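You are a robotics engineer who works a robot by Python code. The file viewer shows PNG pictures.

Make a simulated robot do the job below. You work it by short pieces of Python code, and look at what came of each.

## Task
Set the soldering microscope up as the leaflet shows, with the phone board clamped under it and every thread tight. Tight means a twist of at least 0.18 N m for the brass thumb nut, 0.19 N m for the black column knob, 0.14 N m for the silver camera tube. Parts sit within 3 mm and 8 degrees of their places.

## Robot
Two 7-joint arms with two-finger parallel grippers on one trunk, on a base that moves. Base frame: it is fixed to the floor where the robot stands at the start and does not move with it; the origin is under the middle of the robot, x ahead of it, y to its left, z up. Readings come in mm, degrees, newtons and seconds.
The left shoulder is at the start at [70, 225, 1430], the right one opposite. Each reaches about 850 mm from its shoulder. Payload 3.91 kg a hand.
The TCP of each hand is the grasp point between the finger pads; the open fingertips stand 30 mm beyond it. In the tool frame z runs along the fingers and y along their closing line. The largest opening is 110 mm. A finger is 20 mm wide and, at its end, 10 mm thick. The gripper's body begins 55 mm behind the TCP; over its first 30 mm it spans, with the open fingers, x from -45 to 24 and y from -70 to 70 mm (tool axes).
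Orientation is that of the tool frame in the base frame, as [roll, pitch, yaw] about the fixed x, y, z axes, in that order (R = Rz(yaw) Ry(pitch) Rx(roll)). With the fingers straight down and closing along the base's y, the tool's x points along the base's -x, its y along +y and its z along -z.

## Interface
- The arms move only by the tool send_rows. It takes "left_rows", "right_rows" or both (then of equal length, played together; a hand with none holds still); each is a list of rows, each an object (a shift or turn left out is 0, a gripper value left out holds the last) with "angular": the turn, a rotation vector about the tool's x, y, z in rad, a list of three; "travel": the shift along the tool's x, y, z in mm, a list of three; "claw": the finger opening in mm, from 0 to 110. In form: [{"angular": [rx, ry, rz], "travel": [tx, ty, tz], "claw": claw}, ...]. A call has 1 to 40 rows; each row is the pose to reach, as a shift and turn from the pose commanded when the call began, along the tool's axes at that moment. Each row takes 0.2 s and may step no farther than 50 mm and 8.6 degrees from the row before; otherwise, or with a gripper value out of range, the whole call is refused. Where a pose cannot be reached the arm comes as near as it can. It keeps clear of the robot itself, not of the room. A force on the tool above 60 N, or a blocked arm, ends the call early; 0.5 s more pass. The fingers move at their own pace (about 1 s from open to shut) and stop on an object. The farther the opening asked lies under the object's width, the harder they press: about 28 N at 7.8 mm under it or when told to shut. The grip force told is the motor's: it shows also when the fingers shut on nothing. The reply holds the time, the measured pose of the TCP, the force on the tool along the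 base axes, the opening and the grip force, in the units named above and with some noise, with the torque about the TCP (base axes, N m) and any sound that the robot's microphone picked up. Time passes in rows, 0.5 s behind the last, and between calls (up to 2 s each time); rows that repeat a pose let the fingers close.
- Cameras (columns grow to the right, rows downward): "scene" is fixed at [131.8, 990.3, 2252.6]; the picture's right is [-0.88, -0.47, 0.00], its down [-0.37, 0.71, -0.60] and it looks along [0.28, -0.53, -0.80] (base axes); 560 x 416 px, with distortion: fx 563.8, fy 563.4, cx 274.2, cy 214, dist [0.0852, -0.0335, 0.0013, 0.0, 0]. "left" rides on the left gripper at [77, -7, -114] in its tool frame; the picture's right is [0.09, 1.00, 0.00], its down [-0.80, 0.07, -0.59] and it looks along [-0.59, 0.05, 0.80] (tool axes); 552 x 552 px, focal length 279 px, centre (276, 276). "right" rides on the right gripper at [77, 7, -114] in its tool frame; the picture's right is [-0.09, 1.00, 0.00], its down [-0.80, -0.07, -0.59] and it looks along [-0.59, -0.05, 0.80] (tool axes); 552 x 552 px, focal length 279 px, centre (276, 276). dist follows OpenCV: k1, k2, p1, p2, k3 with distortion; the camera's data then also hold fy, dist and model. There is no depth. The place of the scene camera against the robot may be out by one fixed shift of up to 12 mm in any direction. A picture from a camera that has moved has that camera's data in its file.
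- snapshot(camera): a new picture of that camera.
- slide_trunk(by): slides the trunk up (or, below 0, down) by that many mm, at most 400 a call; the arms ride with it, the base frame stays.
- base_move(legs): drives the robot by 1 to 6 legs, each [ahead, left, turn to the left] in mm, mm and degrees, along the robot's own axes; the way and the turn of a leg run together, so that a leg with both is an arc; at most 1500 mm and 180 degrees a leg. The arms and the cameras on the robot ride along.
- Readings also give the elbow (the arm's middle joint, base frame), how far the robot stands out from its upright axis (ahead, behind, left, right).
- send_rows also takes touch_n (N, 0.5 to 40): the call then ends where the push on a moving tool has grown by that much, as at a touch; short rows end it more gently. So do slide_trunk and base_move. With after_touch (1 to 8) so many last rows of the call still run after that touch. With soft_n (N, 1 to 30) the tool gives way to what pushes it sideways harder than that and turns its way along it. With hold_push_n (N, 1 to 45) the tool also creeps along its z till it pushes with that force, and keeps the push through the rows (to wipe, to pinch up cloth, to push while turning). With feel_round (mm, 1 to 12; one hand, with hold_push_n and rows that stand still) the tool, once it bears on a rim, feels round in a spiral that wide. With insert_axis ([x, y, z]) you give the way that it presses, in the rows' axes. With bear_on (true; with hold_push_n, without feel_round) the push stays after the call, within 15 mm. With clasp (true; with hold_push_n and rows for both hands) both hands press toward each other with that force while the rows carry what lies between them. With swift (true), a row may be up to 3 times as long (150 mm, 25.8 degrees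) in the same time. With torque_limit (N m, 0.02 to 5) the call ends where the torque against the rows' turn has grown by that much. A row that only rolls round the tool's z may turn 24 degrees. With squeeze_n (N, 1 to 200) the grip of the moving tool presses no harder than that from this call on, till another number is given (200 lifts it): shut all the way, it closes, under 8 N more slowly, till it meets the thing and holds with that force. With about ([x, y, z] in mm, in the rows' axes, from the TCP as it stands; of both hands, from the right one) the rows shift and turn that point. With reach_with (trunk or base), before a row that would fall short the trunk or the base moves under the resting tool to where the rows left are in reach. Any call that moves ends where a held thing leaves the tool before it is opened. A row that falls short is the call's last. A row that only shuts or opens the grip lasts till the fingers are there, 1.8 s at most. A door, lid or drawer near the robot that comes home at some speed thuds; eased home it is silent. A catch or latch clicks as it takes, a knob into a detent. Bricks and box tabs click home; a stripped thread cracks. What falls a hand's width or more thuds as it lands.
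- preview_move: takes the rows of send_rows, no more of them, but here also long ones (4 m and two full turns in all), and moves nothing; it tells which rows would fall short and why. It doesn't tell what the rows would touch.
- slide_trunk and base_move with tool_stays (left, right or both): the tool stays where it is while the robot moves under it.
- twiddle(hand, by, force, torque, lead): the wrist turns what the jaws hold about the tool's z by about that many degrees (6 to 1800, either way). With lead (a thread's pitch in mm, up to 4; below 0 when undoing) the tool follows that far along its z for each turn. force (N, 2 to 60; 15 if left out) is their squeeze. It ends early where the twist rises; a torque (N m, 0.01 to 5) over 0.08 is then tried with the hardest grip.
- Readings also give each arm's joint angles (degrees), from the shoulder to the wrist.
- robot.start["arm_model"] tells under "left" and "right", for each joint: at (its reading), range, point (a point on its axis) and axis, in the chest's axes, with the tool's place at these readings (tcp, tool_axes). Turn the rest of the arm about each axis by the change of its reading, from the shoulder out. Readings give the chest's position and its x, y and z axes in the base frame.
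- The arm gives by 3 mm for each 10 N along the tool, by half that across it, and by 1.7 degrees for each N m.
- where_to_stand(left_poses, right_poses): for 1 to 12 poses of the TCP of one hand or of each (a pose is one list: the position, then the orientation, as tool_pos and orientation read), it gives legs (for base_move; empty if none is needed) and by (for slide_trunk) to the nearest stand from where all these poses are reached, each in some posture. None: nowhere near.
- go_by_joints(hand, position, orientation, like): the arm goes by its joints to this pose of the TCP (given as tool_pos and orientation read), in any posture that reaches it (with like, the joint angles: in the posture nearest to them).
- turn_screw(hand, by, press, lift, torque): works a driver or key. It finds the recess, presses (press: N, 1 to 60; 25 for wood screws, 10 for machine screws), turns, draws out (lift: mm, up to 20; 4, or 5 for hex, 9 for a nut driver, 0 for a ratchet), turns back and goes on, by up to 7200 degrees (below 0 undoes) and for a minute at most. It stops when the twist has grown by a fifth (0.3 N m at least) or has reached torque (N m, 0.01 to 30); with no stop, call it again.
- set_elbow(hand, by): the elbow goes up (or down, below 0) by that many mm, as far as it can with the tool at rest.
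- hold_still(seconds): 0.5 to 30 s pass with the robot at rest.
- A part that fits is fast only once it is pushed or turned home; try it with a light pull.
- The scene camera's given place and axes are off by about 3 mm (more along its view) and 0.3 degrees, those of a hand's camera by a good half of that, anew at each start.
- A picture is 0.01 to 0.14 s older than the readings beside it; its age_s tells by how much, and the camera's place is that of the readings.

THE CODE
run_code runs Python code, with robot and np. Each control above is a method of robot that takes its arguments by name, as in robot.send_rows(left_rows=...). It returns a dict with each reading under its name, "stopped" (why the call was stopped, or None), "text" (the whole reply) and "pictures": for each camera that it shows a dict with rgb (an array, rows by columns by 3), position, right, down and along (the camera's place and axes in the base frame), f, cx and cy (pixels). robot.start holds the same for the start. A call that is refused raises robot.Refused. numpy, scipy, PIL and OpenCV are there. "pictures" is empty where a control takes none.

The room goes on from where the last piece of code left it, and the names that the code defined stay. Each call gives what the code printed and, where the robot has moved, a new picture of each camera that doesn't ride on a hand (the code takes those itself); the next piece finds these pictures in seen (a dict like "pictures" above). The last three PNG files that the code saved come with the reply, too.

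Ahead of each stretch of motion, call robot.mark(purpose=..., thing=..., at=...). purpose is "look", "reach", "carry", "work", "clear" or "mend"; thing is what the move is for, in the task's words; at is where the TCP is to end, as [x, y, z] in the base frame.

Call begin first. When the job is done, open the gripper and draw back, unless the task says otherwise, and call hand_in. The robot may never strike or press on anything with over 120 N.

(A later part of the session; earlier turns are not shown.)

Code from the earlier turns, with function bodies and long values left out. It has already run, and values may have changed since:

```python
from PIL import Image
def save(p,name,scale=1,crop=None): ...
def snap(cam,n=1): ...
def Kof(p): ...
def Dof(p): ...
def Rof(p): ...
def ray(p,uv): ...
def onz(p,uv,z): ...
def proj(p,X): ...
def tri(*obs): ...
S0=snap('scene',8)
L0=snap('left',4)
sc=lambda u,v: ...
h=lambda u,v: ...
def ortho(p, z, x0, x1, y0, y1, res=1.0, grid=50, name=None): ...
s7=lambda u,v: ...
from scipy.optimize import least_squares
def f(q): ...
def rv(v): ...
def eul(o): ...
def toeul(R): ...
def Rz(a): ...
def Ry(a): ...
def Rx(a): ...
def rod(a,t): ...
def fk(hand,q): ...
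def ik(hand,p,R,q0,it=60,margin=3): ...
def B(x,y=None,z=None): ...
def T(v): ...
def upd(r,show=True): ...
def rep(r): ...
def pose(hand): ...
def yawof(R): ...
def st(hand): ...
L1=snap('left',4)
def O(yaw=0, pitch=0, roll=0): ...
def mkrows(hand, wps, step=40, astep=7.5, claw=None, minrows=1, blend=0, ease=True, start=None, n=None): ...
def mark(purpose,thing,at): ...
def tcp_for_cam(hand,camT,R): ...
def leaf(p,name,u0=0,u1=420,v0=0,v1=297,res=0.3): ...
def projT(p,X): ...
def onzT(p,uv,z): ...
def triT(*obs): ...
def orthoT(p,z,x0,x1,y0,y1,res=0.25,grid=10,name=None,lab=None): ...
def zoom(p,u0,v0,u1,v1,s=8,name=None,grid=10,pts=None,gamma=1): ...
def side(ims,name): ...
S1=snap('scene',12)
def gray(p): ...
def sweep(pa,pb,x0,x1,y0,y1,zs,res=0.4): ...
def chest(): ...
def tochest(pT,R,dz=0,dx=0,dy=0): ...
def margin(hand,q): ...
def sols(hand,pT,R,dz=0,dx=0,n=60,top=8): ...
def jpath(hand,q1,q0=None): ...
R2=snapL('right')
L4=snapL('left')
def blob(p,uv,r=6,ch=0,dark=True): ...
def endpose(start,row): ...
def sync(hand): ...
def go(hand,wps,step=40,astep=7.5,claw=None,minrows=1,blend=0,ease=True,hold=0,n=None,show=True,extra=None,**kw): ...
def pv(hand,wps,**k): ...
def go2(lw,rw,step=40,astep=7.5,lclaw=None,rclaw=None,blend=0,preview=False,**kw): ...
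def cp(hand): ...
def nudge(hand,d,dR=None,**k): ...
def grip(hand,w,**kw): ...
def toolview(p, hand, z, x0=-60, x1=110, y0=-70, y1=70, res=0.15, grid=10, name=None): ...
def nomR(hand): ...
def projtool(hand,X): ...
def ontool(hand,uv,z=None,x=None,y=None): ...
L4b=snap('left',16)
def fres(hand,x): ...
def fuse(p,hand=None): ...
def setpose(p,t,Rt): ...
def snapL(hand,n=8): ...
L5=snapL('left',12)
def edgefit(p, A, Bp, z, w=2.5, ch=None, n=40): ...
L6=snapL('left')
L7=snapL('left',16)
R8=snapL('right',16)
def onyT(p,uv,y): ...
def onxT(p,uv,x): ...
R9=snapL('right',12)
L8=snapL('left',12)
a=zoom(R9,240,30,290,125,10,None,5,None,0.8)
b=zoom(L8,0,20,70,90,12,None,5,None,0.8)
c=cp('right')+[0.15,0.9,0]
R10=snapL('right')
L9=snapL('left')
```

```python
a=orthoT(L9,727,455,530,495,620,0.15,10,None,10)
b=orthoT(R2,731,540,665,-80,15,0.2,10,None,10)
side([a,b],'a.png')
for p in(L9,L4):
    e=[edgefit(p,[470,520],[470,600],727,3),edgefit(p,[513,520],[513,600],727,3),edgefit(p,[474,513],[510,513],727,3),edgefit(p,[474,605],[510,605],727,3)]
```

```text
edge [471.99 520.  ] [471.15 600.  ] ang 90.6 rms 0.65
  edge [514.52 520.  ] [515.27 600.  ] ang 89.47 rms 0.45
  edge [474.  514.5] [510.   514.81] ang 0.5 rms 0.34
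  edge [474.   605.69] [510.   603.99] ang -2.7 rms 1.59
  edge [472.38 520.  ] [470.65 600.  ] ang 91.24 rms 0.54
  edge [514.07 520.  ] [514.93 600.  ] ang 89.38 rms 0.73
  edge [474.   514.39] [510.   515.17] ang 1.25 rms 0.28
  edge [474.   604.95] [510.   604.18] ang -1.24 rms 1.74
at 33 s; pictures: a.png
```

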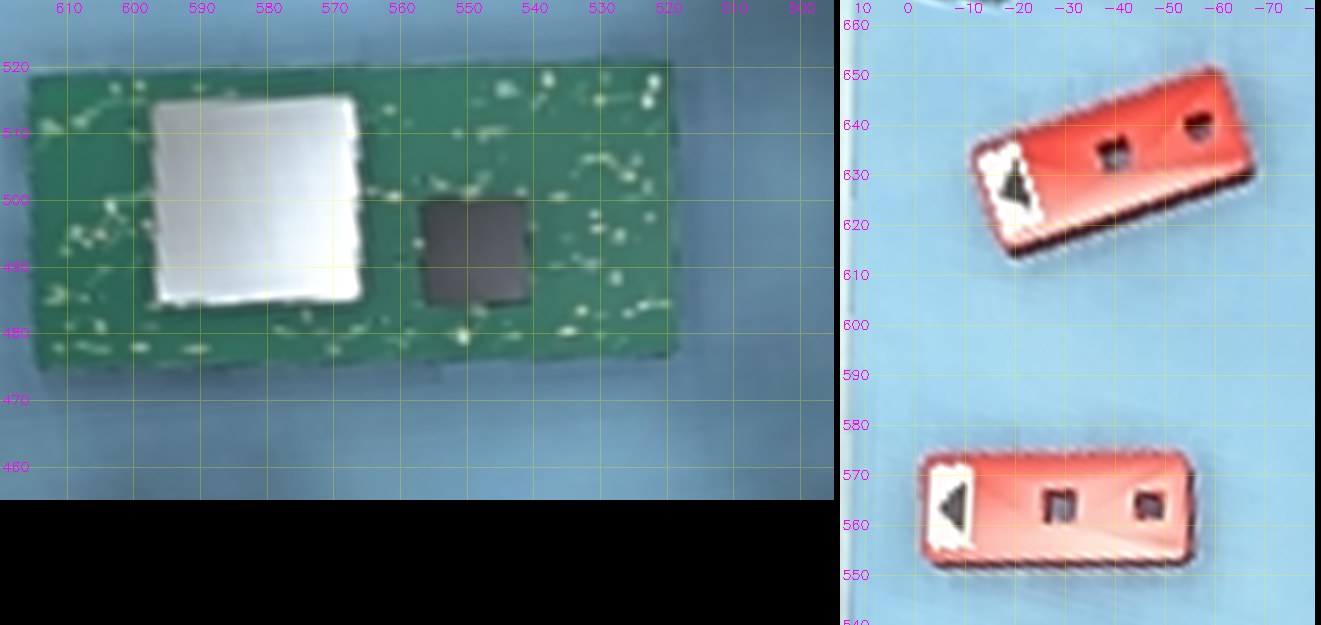

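```python
mark('clear','orange board holder',[455,190,815])
grip('right',74)
R11=snapL('right');L10=snapL('left')
mark('reach','phone board',[498.2,566.8,785])
lw=[([500,567,900],O(-70),62),([498.2,566.8,830],O(-88.5)),([498.2,566.8,785],None)]
rw=[([455.5,189.5,835],None),([540,20,850],O(90.5),44),([564,-29,815],None)]
go2(lw,rw,blend=30,preview=True)
go2(lw,rw,blend=30)
L11=snapL('left',12);R12=snapL('right',12)
save(L11,'l.png',2);save(R12,'r.png',2)
side([zoom(R11,140,0,420,320,3,None,0),zoom(L10,0,0,110,120,8,None,0)],'a.png')
```

```text
t 33.7 stopped: None | right joints allow a turn about the tool's z of: [280.0, -270.0]
right T [454.95 189.97 768.7 ] rpy [ 0.   2.4 89.5] F [-0.5  -0.44  2.9 ] M [-0.016, -0.056, 0.01] w 74.4 0.0 q [55, 11, -107, 85, -66, -33, 74]
  fused right [455.08 189.58 769.16] [ 0.02  2.38 89.49] cmd [455.05 189.58 768.7 ] [-0.01  2.6  89.47]
  fused left [521.76 522.54 979.69] [-0.21 -0.59 -0.29] cmd [521. 522. 980.] [-0.  -0.3 -0. ]
14 every row is in reach
t 37.6 stopped: None | left joints allow a turn about the tool's z of: [200.0, -160.0] right joints allow a turn about the tool's z of: [140.0, -230.0]
left T [499.93 567.74 784.1 ] rpy [  0.3  -0.4 -88.7] F [-0.19 -0.05  0.1 ] M [0.009, 0.044, 0.0] w 61.7 0.1 q [42, 69, -84, 94, -50, -18, 19]
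right T [566.2  -29.81 814.3 ] rpy [ 0.1 -0.1 90.4] F [ 0.39  0.1  -0.1 ] M [-0.007, -0.012, -0.01] w 44.6 0.1 q [70, 45, -109, 93, -57, -16, 45]
  fused left [500.58 566.84 783.91] [  0.26  -0.44 -88.65] cmd [498.2 566.8 785. ] [  0.    0.  -88.5]
  fused right [565.22 -29.71 814.98] [ 0.14 -0.13 90.37] cmd [564. -29. 815.] [ 0.   0.  90.5]
at 38 s; pictures: scene, l.png, r.png, a.png
```

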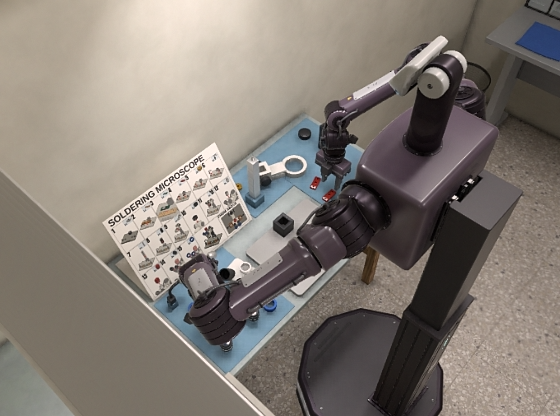

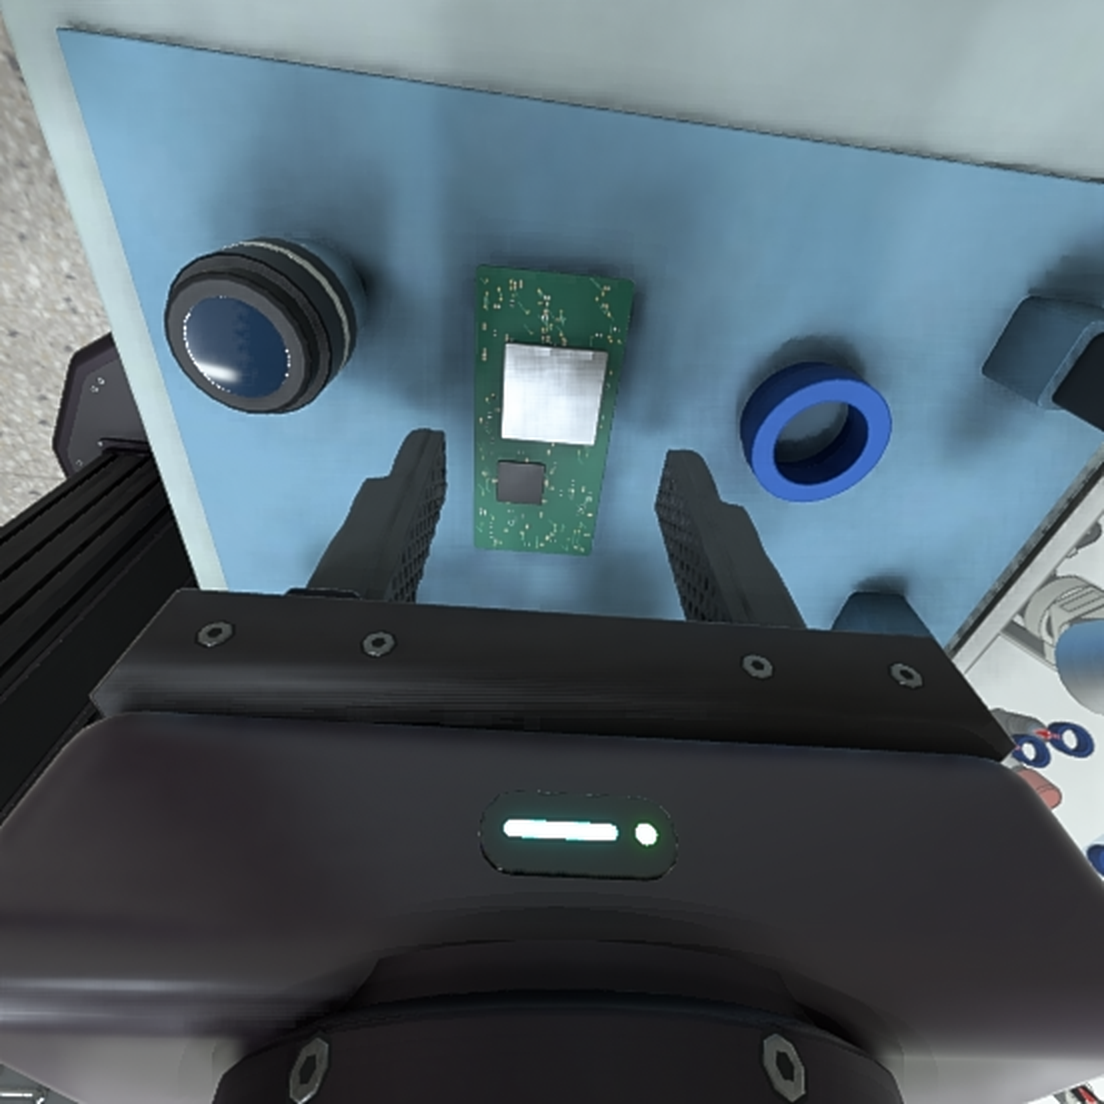

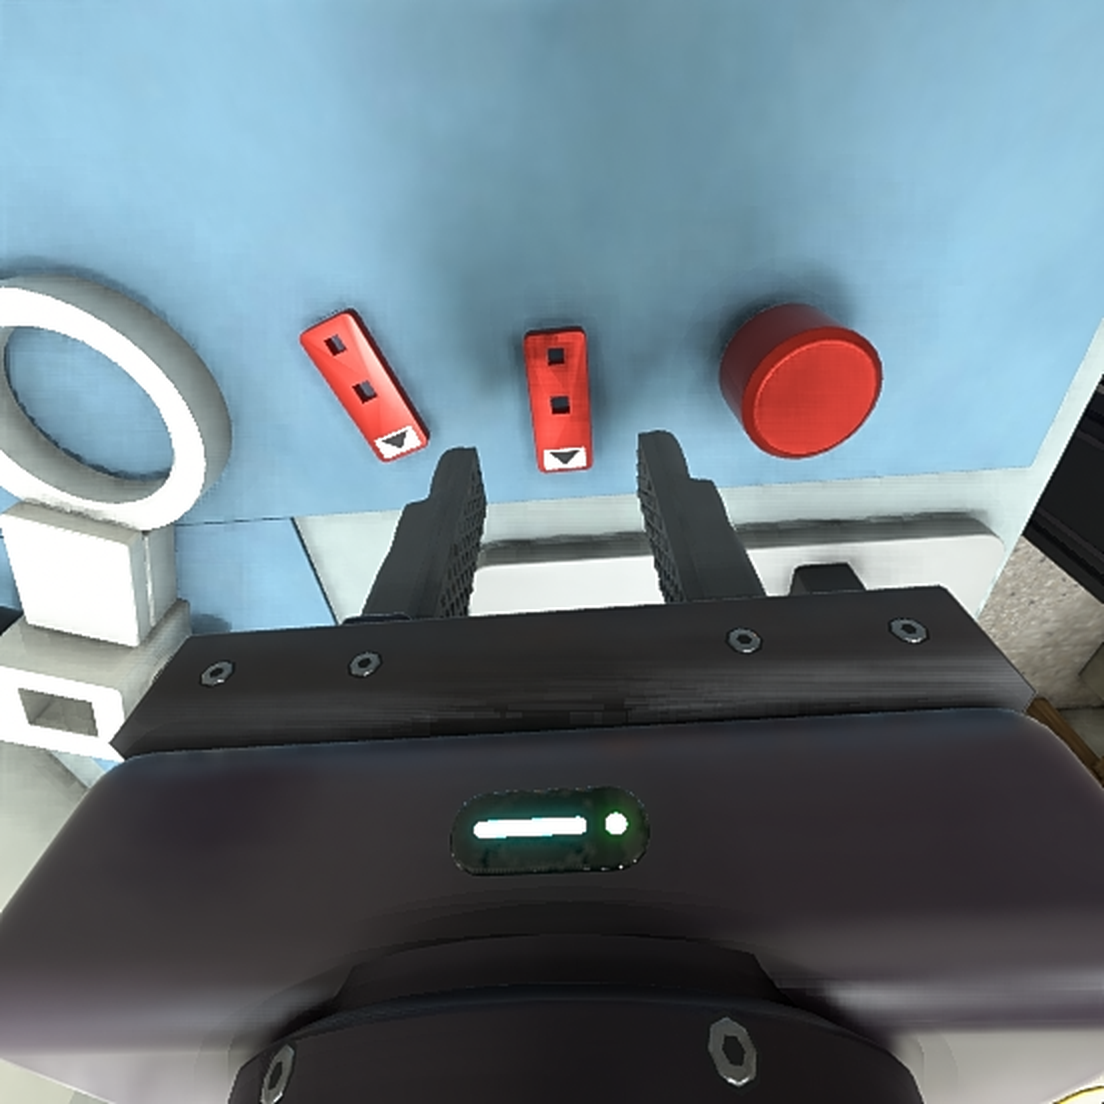

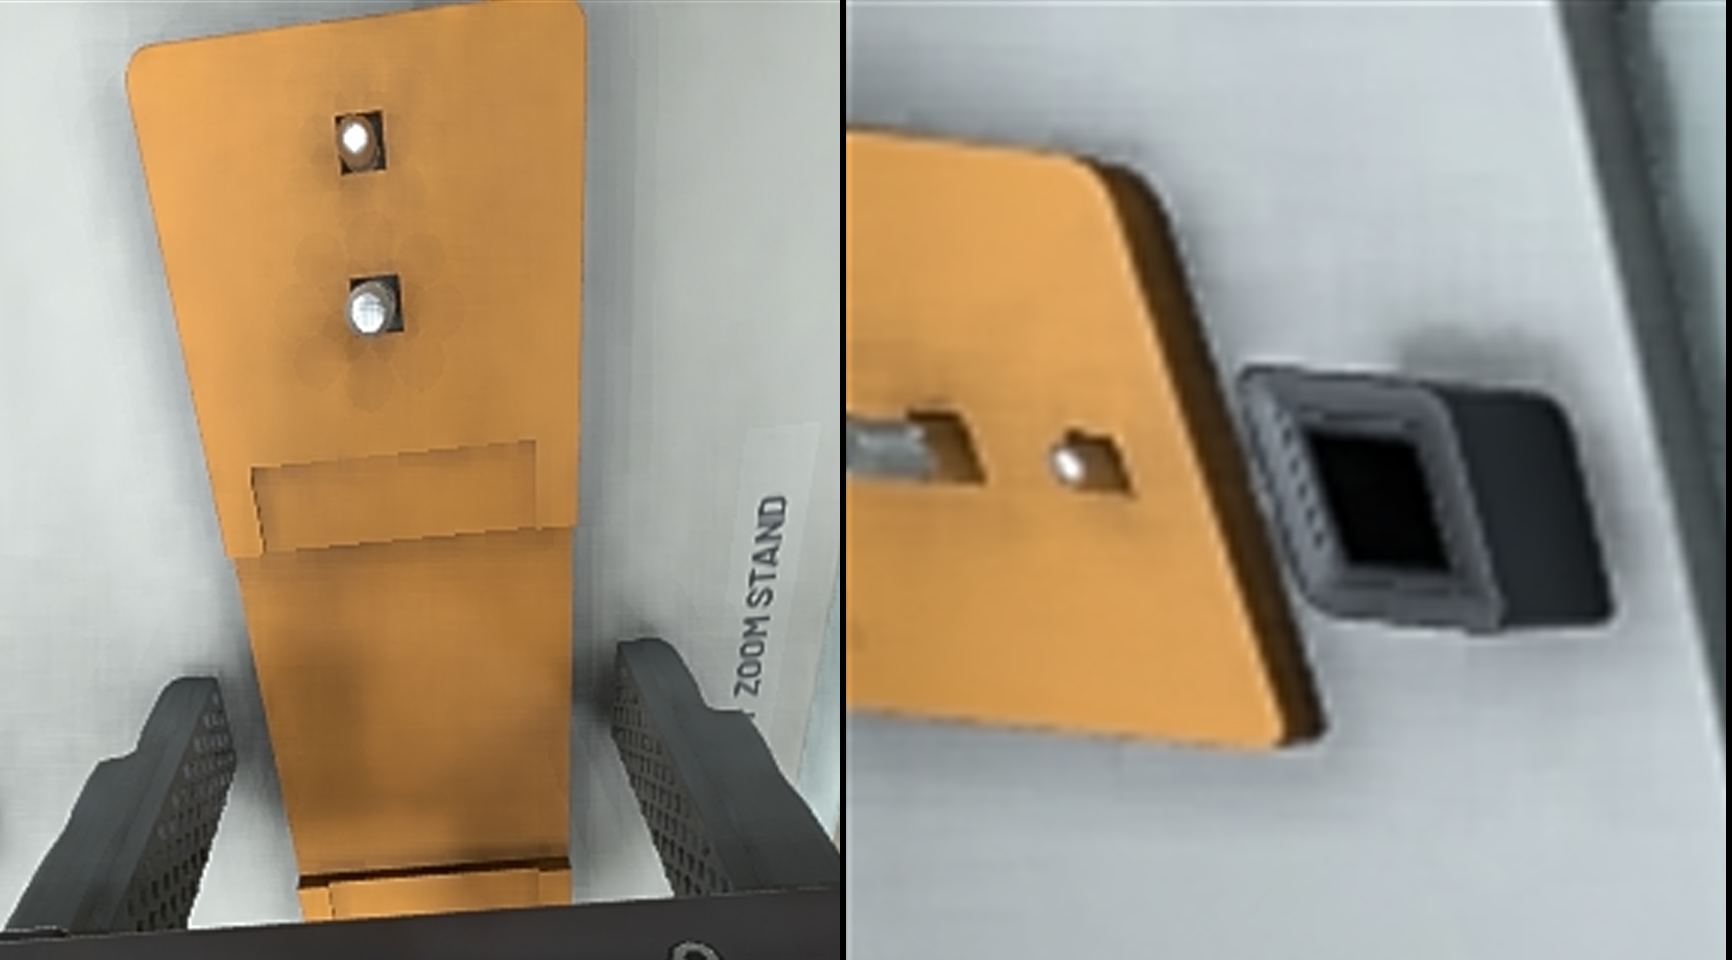

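```python
sweep(L9,L11,476,520,520,562,[726,728,730],0.25)
sweep(L0,L11,476,520,520,562,[726,728,730],0.25)
for z in(728,):
    e=[edgefit(L11,[476.3,525],[474.5,610],z,2,0),edgefit(L11,[521,525],[519,610],z,2,2),edgefit(L11,[479,518],[518,519],z,2.5,2),edgefit(L11,[477,614],[516,615],z,2.5,2)]
a=orthoT(L11,728,465,530,505,630,0.12,10,None,10)
b=orthoT(R11,746,420,495,90,240,0.14,10,None,10)
Image.fromarray(a).save('a.png');Image.fromarray(b).save('b.png')
```

```text
726 0.718 b-a dx,dy [-0.93 -2.88]
728 0.717 b-a dx,dy [-0.7  -1.52]
730 0.698 b-a dx,dy [-0.48 -0.1 ]
726 0.524 b-a dx,dy [-1.6  -3.61]
728 0.487 b-a dx,dy [-0.62 -2.11]
730 0.422 b-a dx,dy [ 0.62 -0.52]
  edge [475.63 524.99] [473.89 609.99] ang 91.18 rms 0.09
  edge [520.34 524.98] [518.55 609.99] ang 91.21 rms 0.13
  edge [479.03 516.64] [518.04 517.63] ang 1.45 rms 0.12
  edge [477.01 613.7 ] [516.01 614.57] ang 1.28 rms 0.36
at 38 s; pictures: a.png, b.png
```

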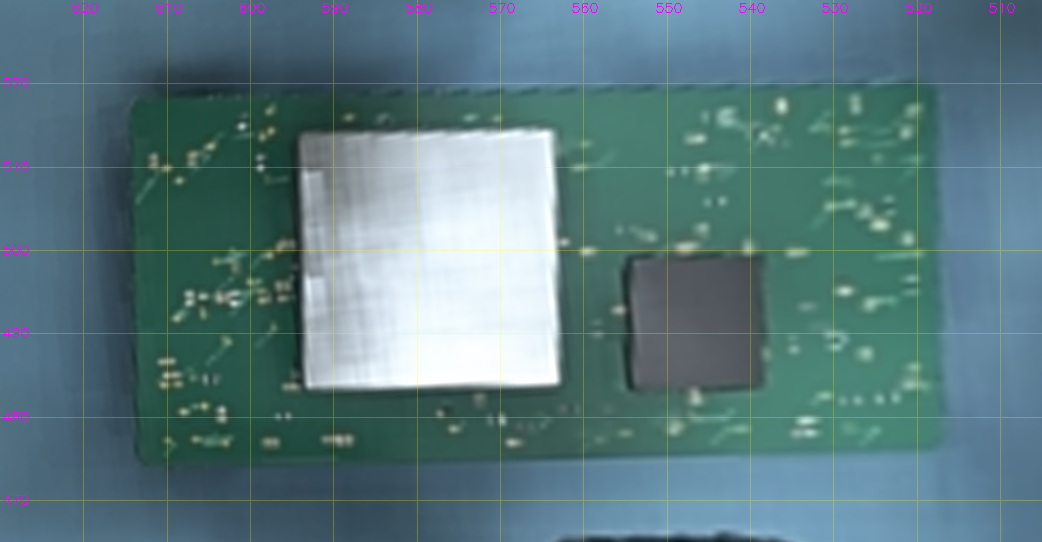

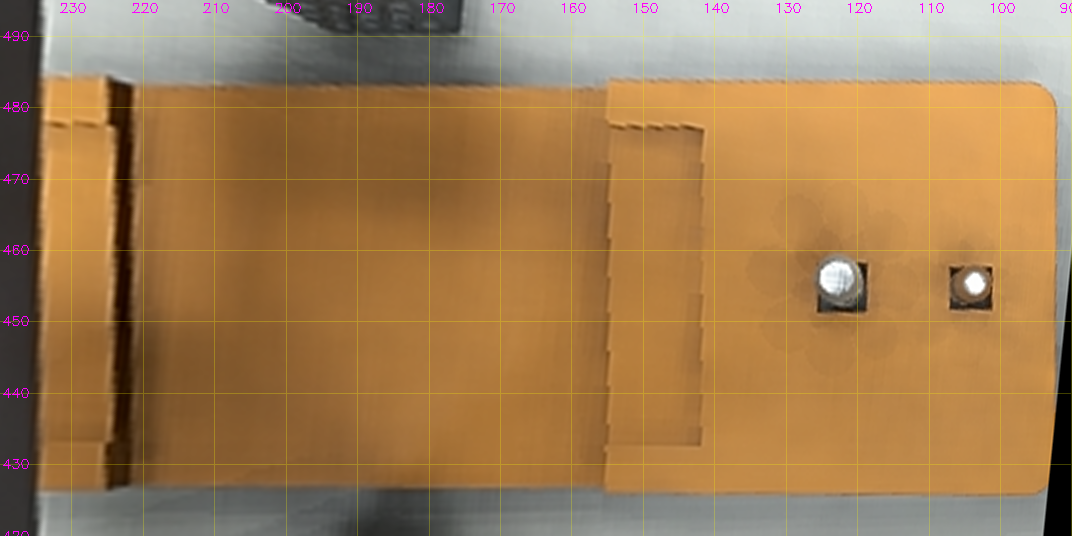

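```python
def aim(hand,p,target,yaw=None,level=False):
    # commanded target that brings the measured pose of picture p to target
    off=cp(hand)-T(p['ft']);return np.array(target,float)+off
mark('reach','phone board',[497.2,566.3,755.5])
t_=aim('left',L11,[497.2,566.3,755.5]);R_=O(-88.62)
go('left',[(t_+[0,0,12],R_),(t_+[0,0,3],None)],step=14,claw=56)
go('left',[(t_,None)],step=1.5,ease=False,touch_n=3)
L12=snapL('left')
print(ontool('left',projT(L12,[497.2,566.3,729.5]),z=26))
e=[edgefit(L12,[475.6,560],[474,610],729.5,2,0),edgefit(L12,[520,560],[518.6,610],729.5,2,2),edgefit(L12,[477,613.7],[516,614.5],729.5,2.5,2)]
save(L12,'l.png',2)
```

```text
t 38.6 stopped: None | left joints allow a turn about the tool's z of: [200.0, -160.0]
left T [497.23 566.6  757.8 ] rpy [  0.3  -0.3 -89. ] F [0.38 0.52 0.3 ] M [0.015, -0.017, 0.03] w 55.4 0.0 q [41, 66, -88, 90, -46, -17, 17]
t 39.4 stopped: None | left joints allow a turn about the tool's z of: [210.0, -160.0]
left T [495.5  566.87 755.5 ] rpy [  0.3  -0.3 -89. ] F [ 0.16  0.56 -0.2 ] M [-0.02, 0.036, 0.0] w 55.4 0.1 q [41, 66, -88, 90, -45, -17, 17]
  fused left [496.68 566.42 755.43] [  0.26  -0.32 -88.95] cmd [494.82 566.26 756.59] [  0.     0.   -88.62]
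[-0.03  0.4  26.  ]
  edge [476.29 560.02] [475.18 610.04] ang 91.27 rms 0.39
  edge [519.87 560.  ] [518.92 610.01] ang 91.1 rms 0.28
  edge [477.   613.86] [515.99 614.76] ang 1.33 rms 0.1
at 39 s; pictures: scene, l.png
```

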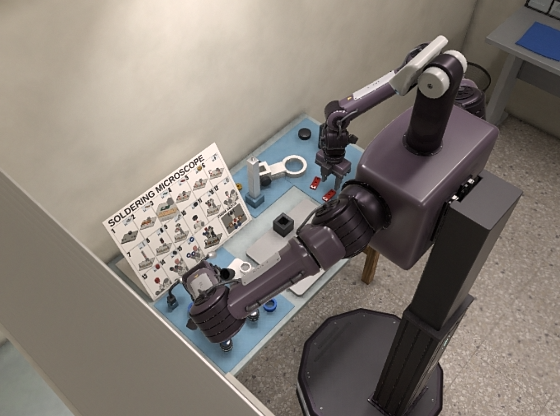

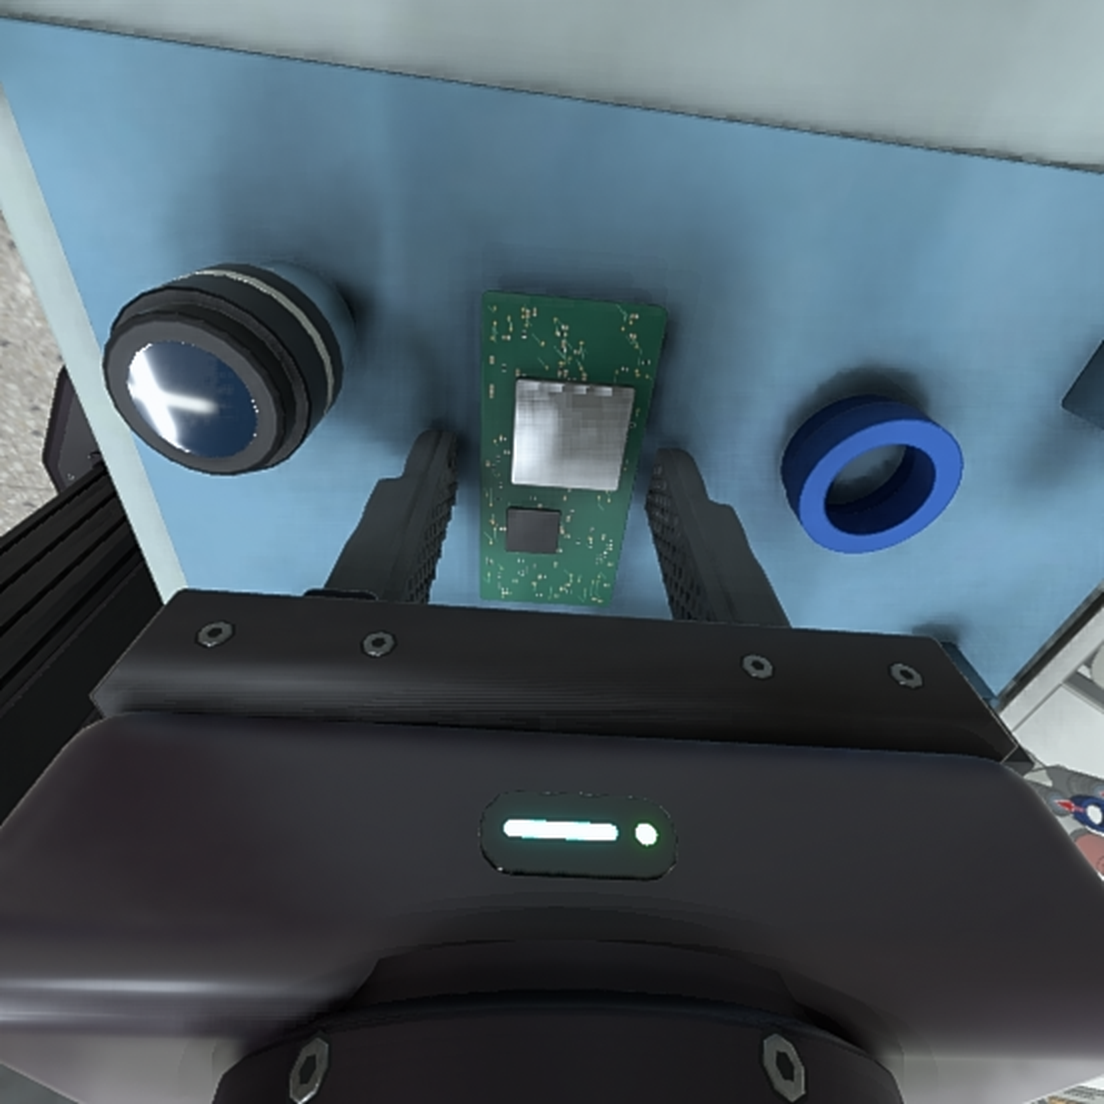

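```python
grip('left',0,squeeze_n=20)
mark('carry','phone board',[456,190,786])
off=cp('left')-T(L12['ft'])
w=[(cp('left')+[0,0,110],None),([440,420,880],O(-89.9)),([455,190.5,850],None),(np.array([456,190.5,788])+off,None)]
pv('left',w,blend=40)
go('left',w,blend=40)
L13=snapL('left',16);save(L13,'l.png',2)
```

```text
t 40.5 stopped: None | left joints allow a turn about the tool's z of: [210.0, -160.0]
left T [495.63 566.39 755.6 ] rpy [  0.1  -0.4 -89. ] F [ 0.57 -0.57  2.2 ] M [0.017, 0.015, 0.01] w 43.3 18.5 q [41, 66, -88, 90, -46, -17, 17]
15 rows: every row is in reach
t 44.4 stopped: None | left joints allow a turn about the tool's z of: [270.0, -290.0]
left T [452.85 190.86 788.9 ] rpy [ -0.1  -0.3 -90.5] F [-0.27  0.24 -0.2 ] M [0.0, 0.0, 0.05] w 43.2 15.9 q [60, 12, -109, 91, -64, -30, 77]
  fused left [452.96 190.35 789.5 ] [ -0.13  -0.31 -90.42] cmd [454.14 190.33 789.16] [  0.    0.  -89.9]
at 44 s; pictures: scene, l.png
```

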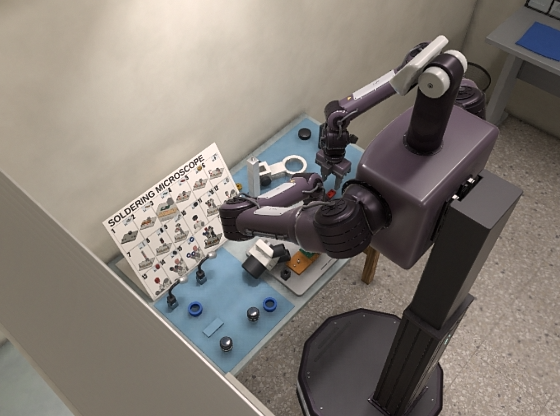

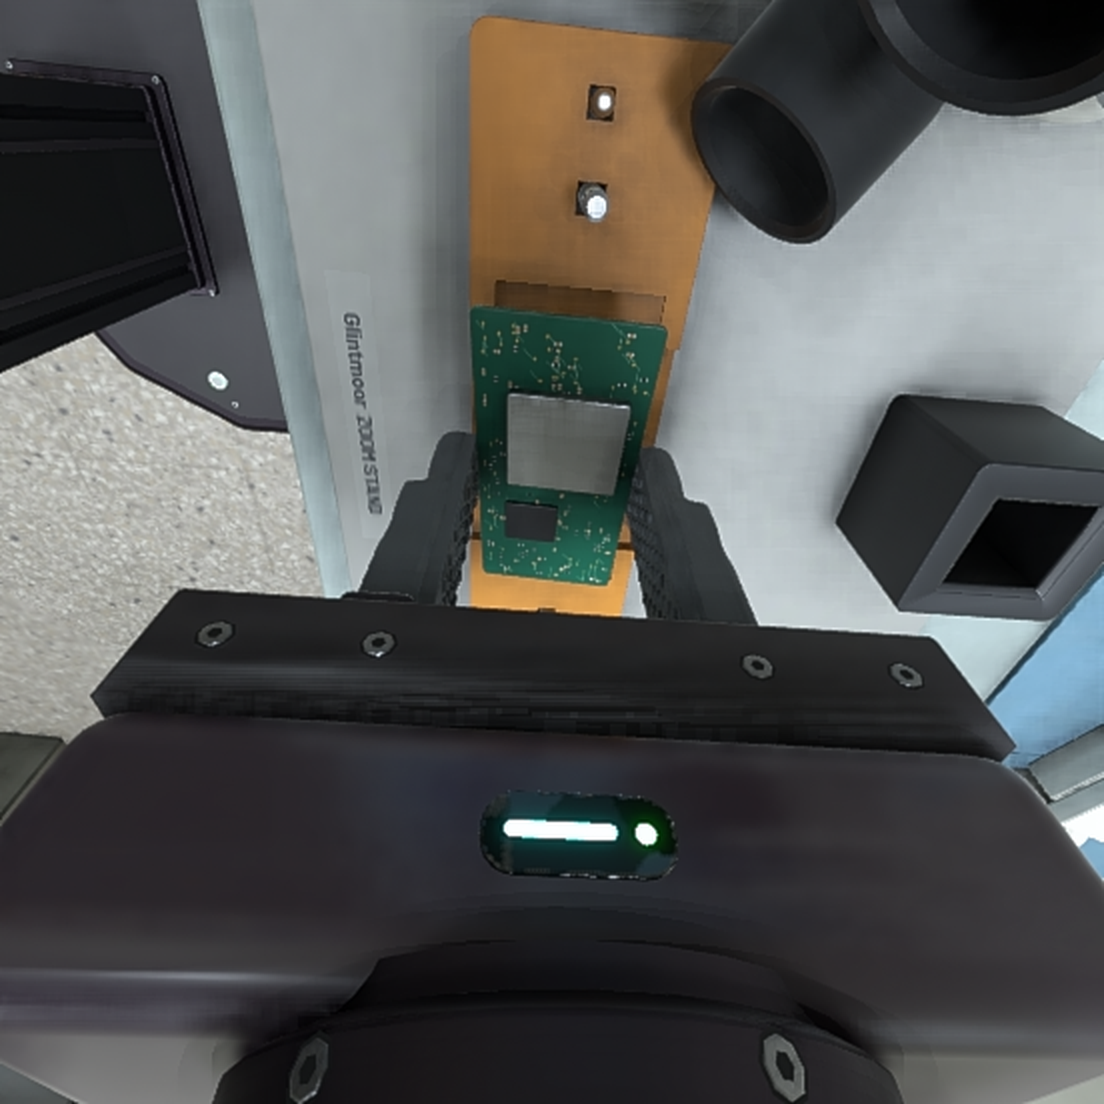

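```python
S3=snap('scene',24)
side([zoom(S1,200,225,330,330,6,None,10),zoom(S3,200,225,330,330,6,None,10)],'a.png')
side([zoom(L9,120,90,260,235,5.5,None,10),zoom(L1,40,0,190,110,5,None,10)],'b.png')
```

```text
at 44 s; pictures: a.png, b.png
```

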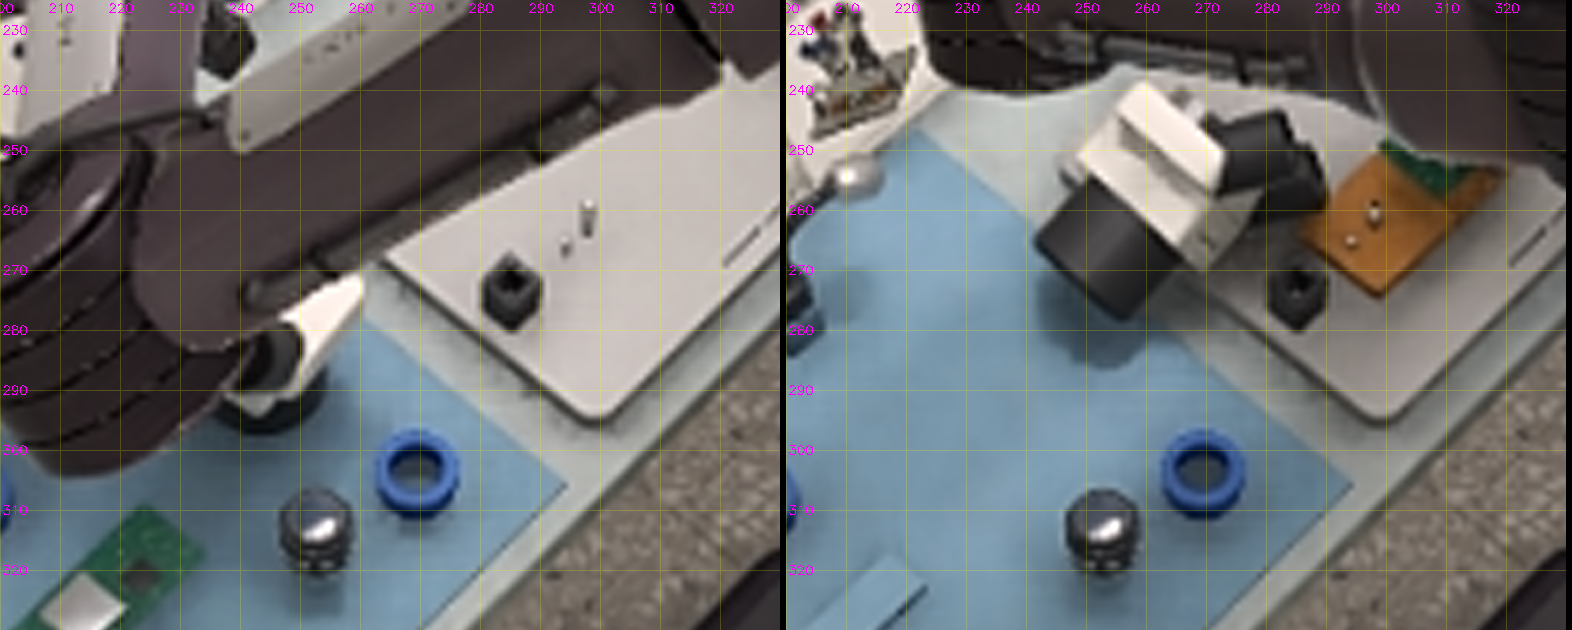

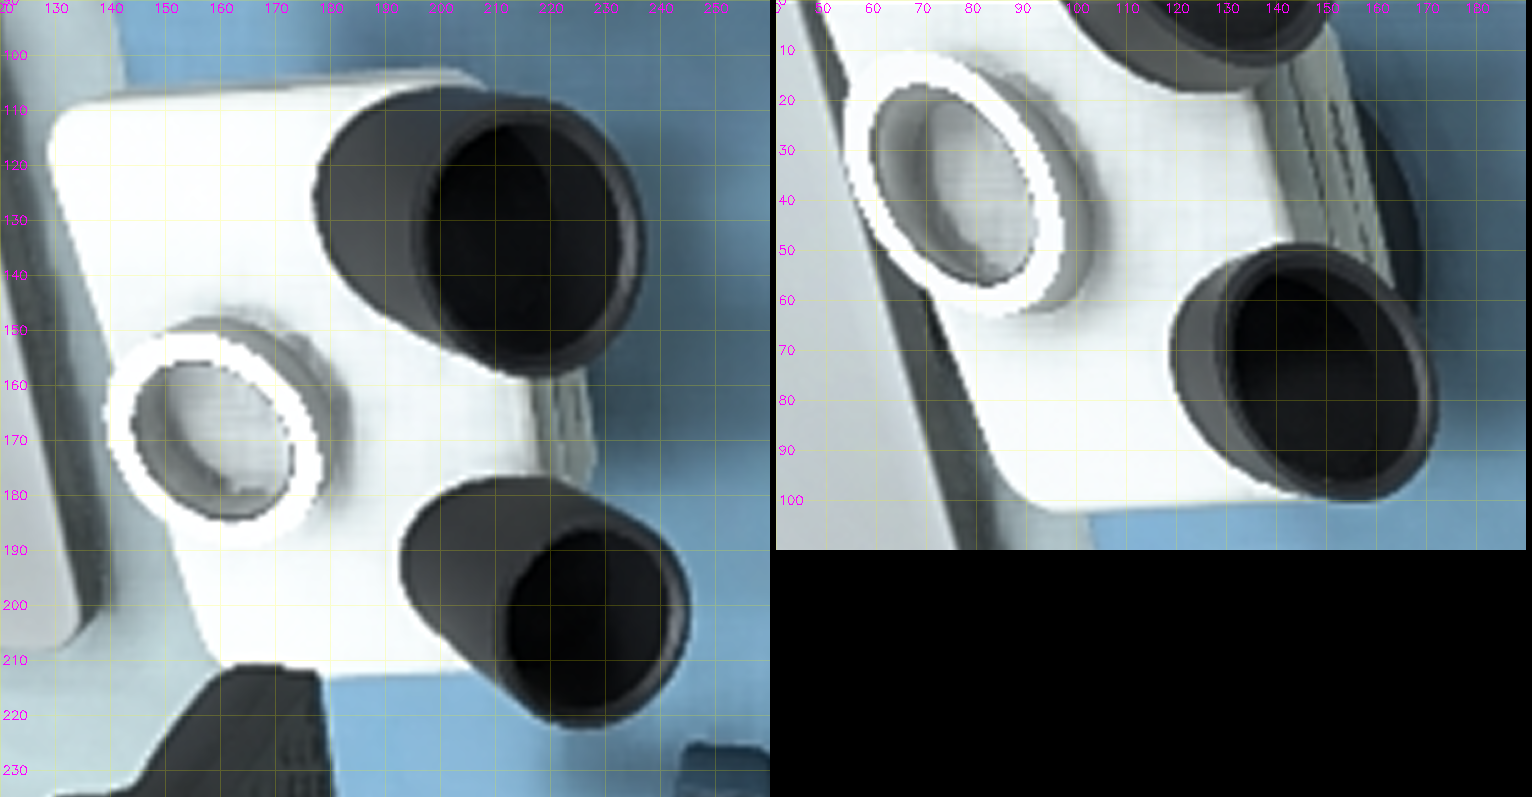

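```python
print('tube2 mouth',triT((L9,(227,204.3)),(L1,(150,75.2))))
print('port top',triT((L9,(159.3,170)),(L1,(75.6,37))))
side([zoom(L0,150,205,240,310,8,None,10,None,0.7),zoom(L9,120,90,260,235,5.5,None,10,None,0.6)],'a.png')
zoom(S0,205,245,275,305,16,'b.png',5,None,0.8);
```

```text
tube2 mouth (array([549.16, 479.07, 847.4 ]), [0.8, 0.8])
port top (array([528.14, 415.51, 832.28]), [0.3, 0.3])
at 44 s; pictures: a.png, b.png
```

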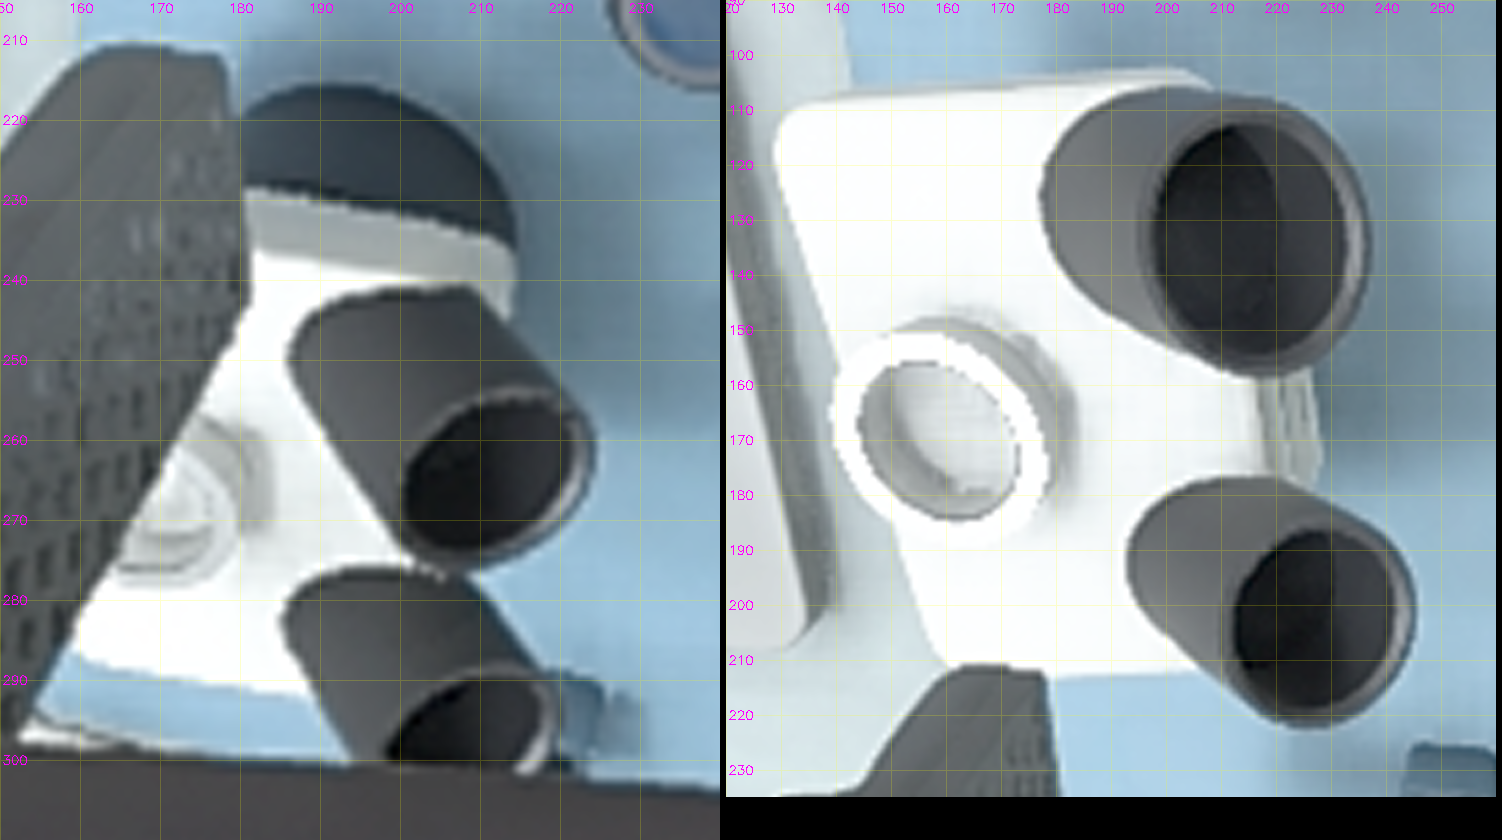

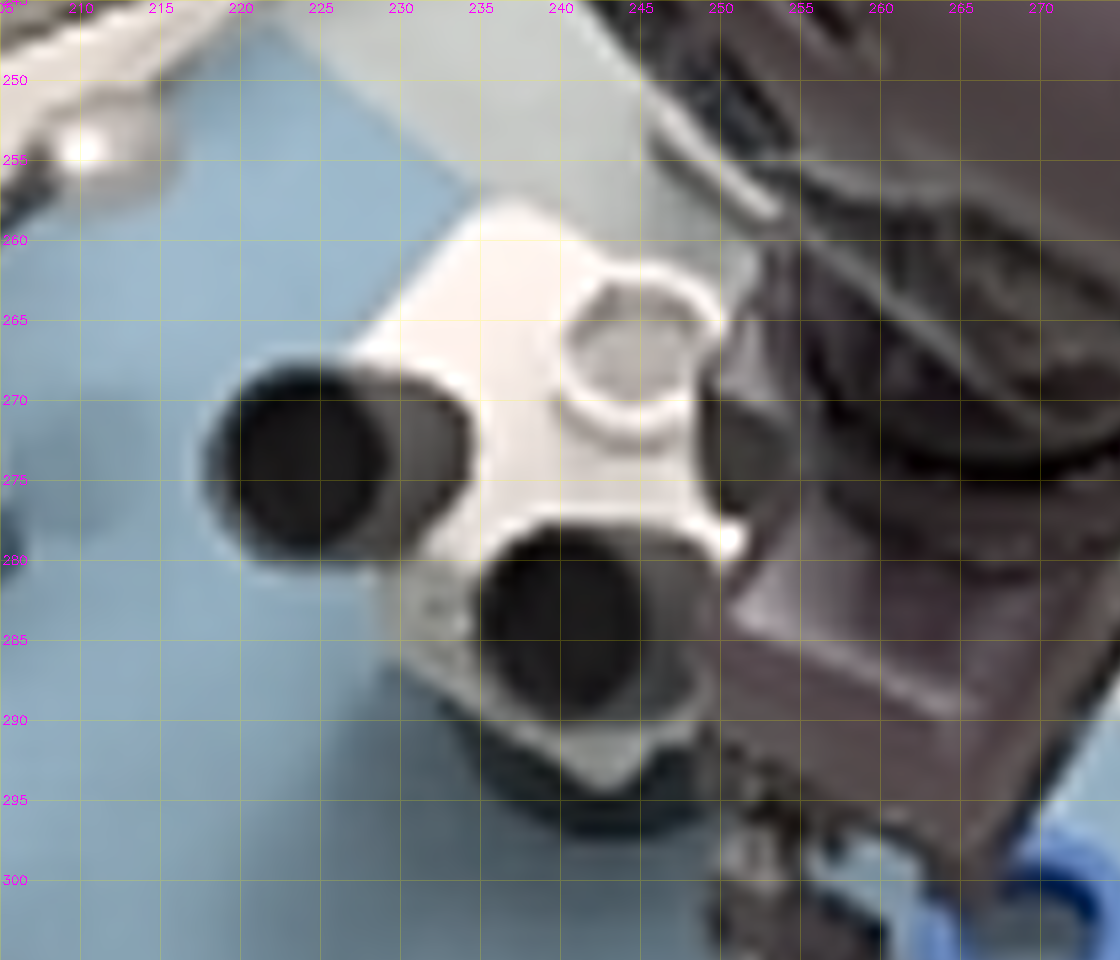

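```python
side([zoom(L13,225,130,350,310,6.5,None,10,None,0.7),zoom(L12,225,130,350,310,6.5,None,10,None,0.7)],'a.png')
```

```text
at 44 s; pictures: a.png
```

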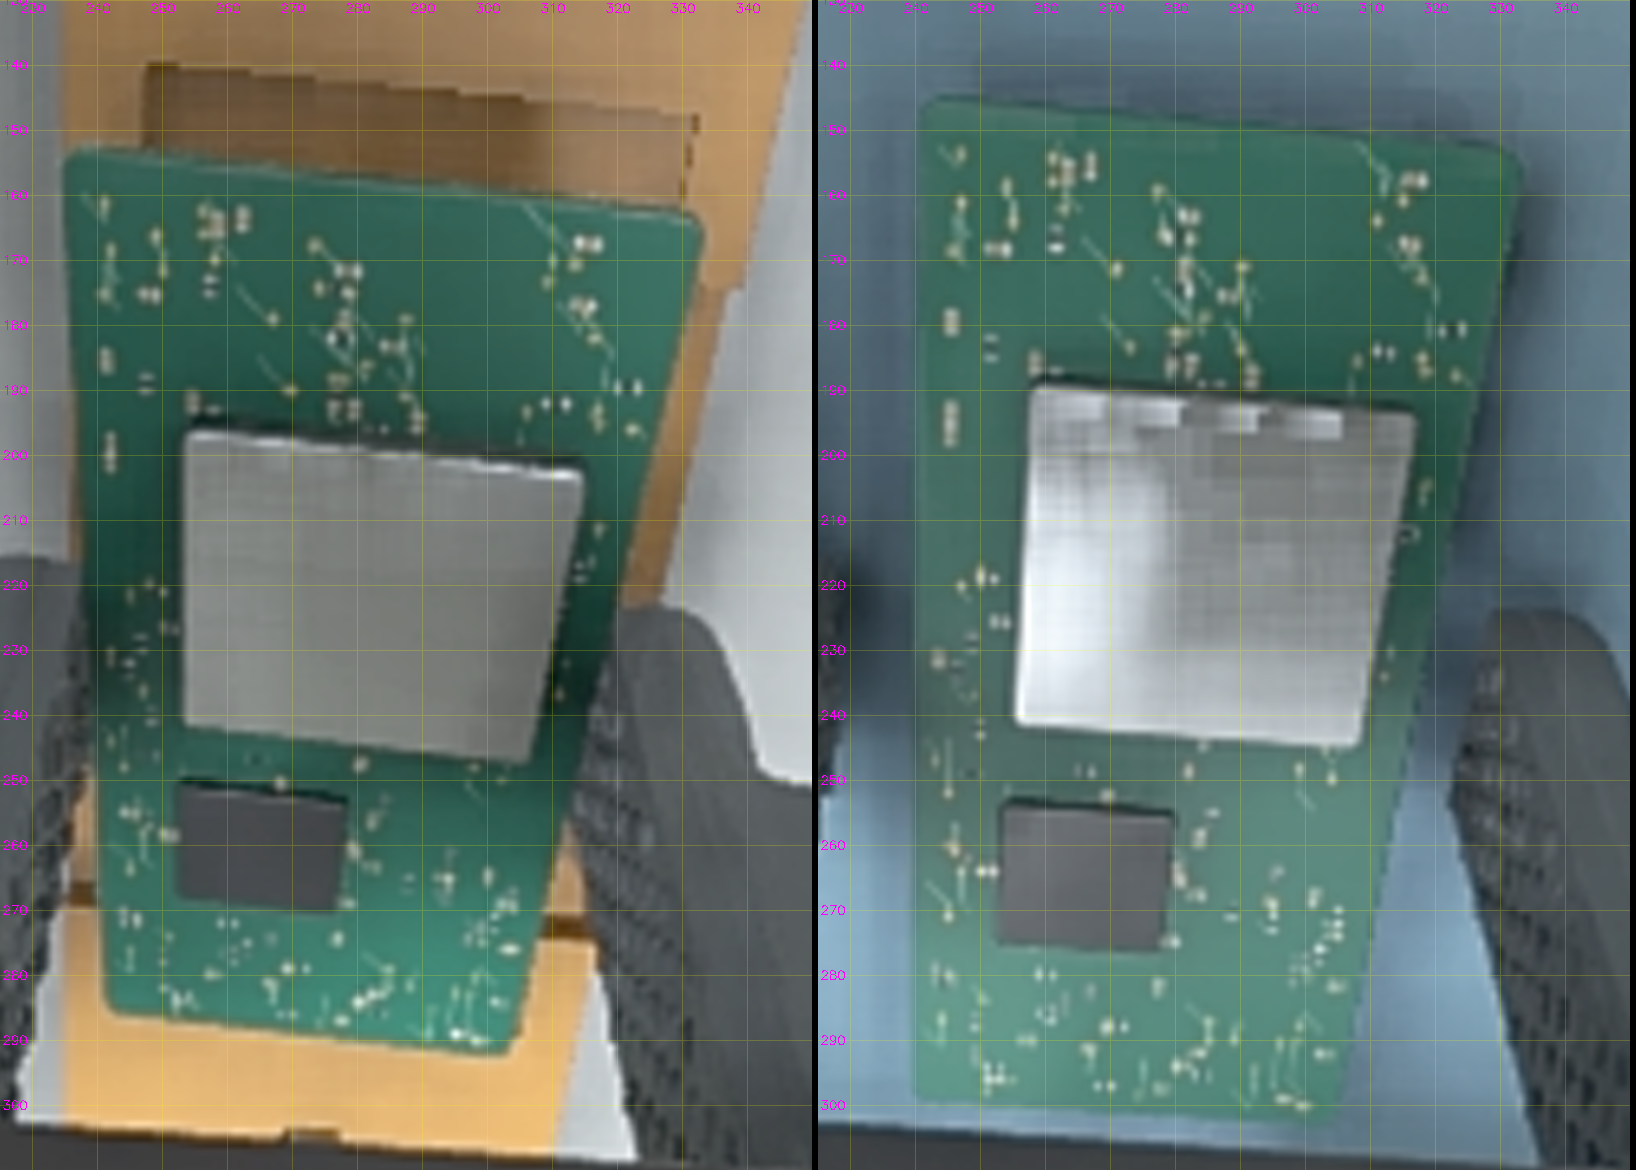

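```python
prs=[((588,244),(1413,181)),((584,306),(1409,245)),((149,295),(997,249)),((107,360),(951,321)),((110,452),(951,424)),((628,387),(1452,329)),((556,404),(1384,351)),((338,939),(1174,942)),((281,783),(1108,795)),((361,765),(1204,746)),((488,876),(1329,874))]
A=np.array([[225+a[0]/6.5,130+a[1]/6.5] for a,b in prs]);Bb=np.array([[225+(b[0]-818.5)/6.5,130+b[1]/6.5] for a,b in prs])
# board frame from L12: corners
zb=729.5
cs=np.array([onzT(L12,uv,zb) for uv in[(240.9,144.3),(334.3,153.2),(304.3,303.3),(239.4,299.3)]]);print(cs,np.linalg.norm(np.diff(np.r_[cs,cs[:1]],axis=0),axis=1))
bc=cs.mean(0);bx=(cs[0]+cs[1]-cs[2]-cs[3]);bx/=np.linalg.norm(bx);by=np.cross([0,0,-1],bx);BF=np.array([bx,by,[0,0,-1]])
obj=np.array([BF@(onzT(L12,uv,zb)-bc) for uv in Bb]);cobj=(cs-bc)@BF.T
def fitpose(hand,obj,uv,x0):
    f=lambda x:(projtool(hand,obj@rv(np.radians(x[3:])).T+x[:3])-uv).ravel()
    s_=least_squares(f,x0);return s_.x,np.abs(s_.fun).max(),np.sqrt(np.diag(np.linalg.inv(s_.jac.T@s_.jac)))*0.25
Cu=np.array([(234.6,152.2),(333.7,163),(304.2,292.6),(241.5,286)])
x,e,sd=fitpose('left',np.r_[obj,cobj],np.r_[A,Cu],[0,0,26,0,10,0]);print(x,e,sd)
BX=x
W=T((L13['fR']@(cobj@rv(np.radians(x[3:])).T+x[:3]).T).T+L13['ft']);print(W)
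print('pocket',onzT(L13,(247.6,139.6),746),onzT(L13,(332.6,147.8),746))
edgefit(L13,[427,240],[427,285],746,3);edgefit(L13,[484.5,228],[484.5,262],746,3);edgefit(L13,[427,135],[427,153],746,3);edgefit(L13,[485,135],[485,153],746,3)
print('stud',onzT(L13,(298,102.5),764.4),'pin',onzT(L13,(302,50.5),752.3))
orthoT(L13,746,410,520,120,300,0.15,10,'a.png');
```

```text
[[475.12 613.66 729.5 ]
 [518.99 614.39 729.5 ]
 [520.75 518.78 729.5 ]
 [477.05 517.93 729.5 ]] [43.87 95.63 43.71 95.75]
[-0.32 -0.01 24.62 -4.64 12.87 -0.33] 3.829267320246572 [0.1  0.04 0.2  0.22 0.13 0.06]
[[430.69 236.88 773.55]
 [474.43 236.31 776.98]
 [475.01 142.97 756.22]
 [431.44 143.42 752.78]]
pocket [434.08 236.91 746.  ] [478.57 236.56 746.  ]
  edge [427.37 240.  ] [427.77 285.  ] ang 89.5 rms 0.04
  edge [485.02 228.  ] [485.21 262.  ] ang 89.68 rms 0.1
  edge [424.22 135.  ] [425.41 153.  ] ang 86.22 rms 0.09
  edge [485.9 135. ] [485.61 153.  ] ang 90.9 rms 1.33
stud [456.61 256.65 764.4 ] pin [456.78 274.37 752.3 ]
at 44 s; pictures: a.png
```

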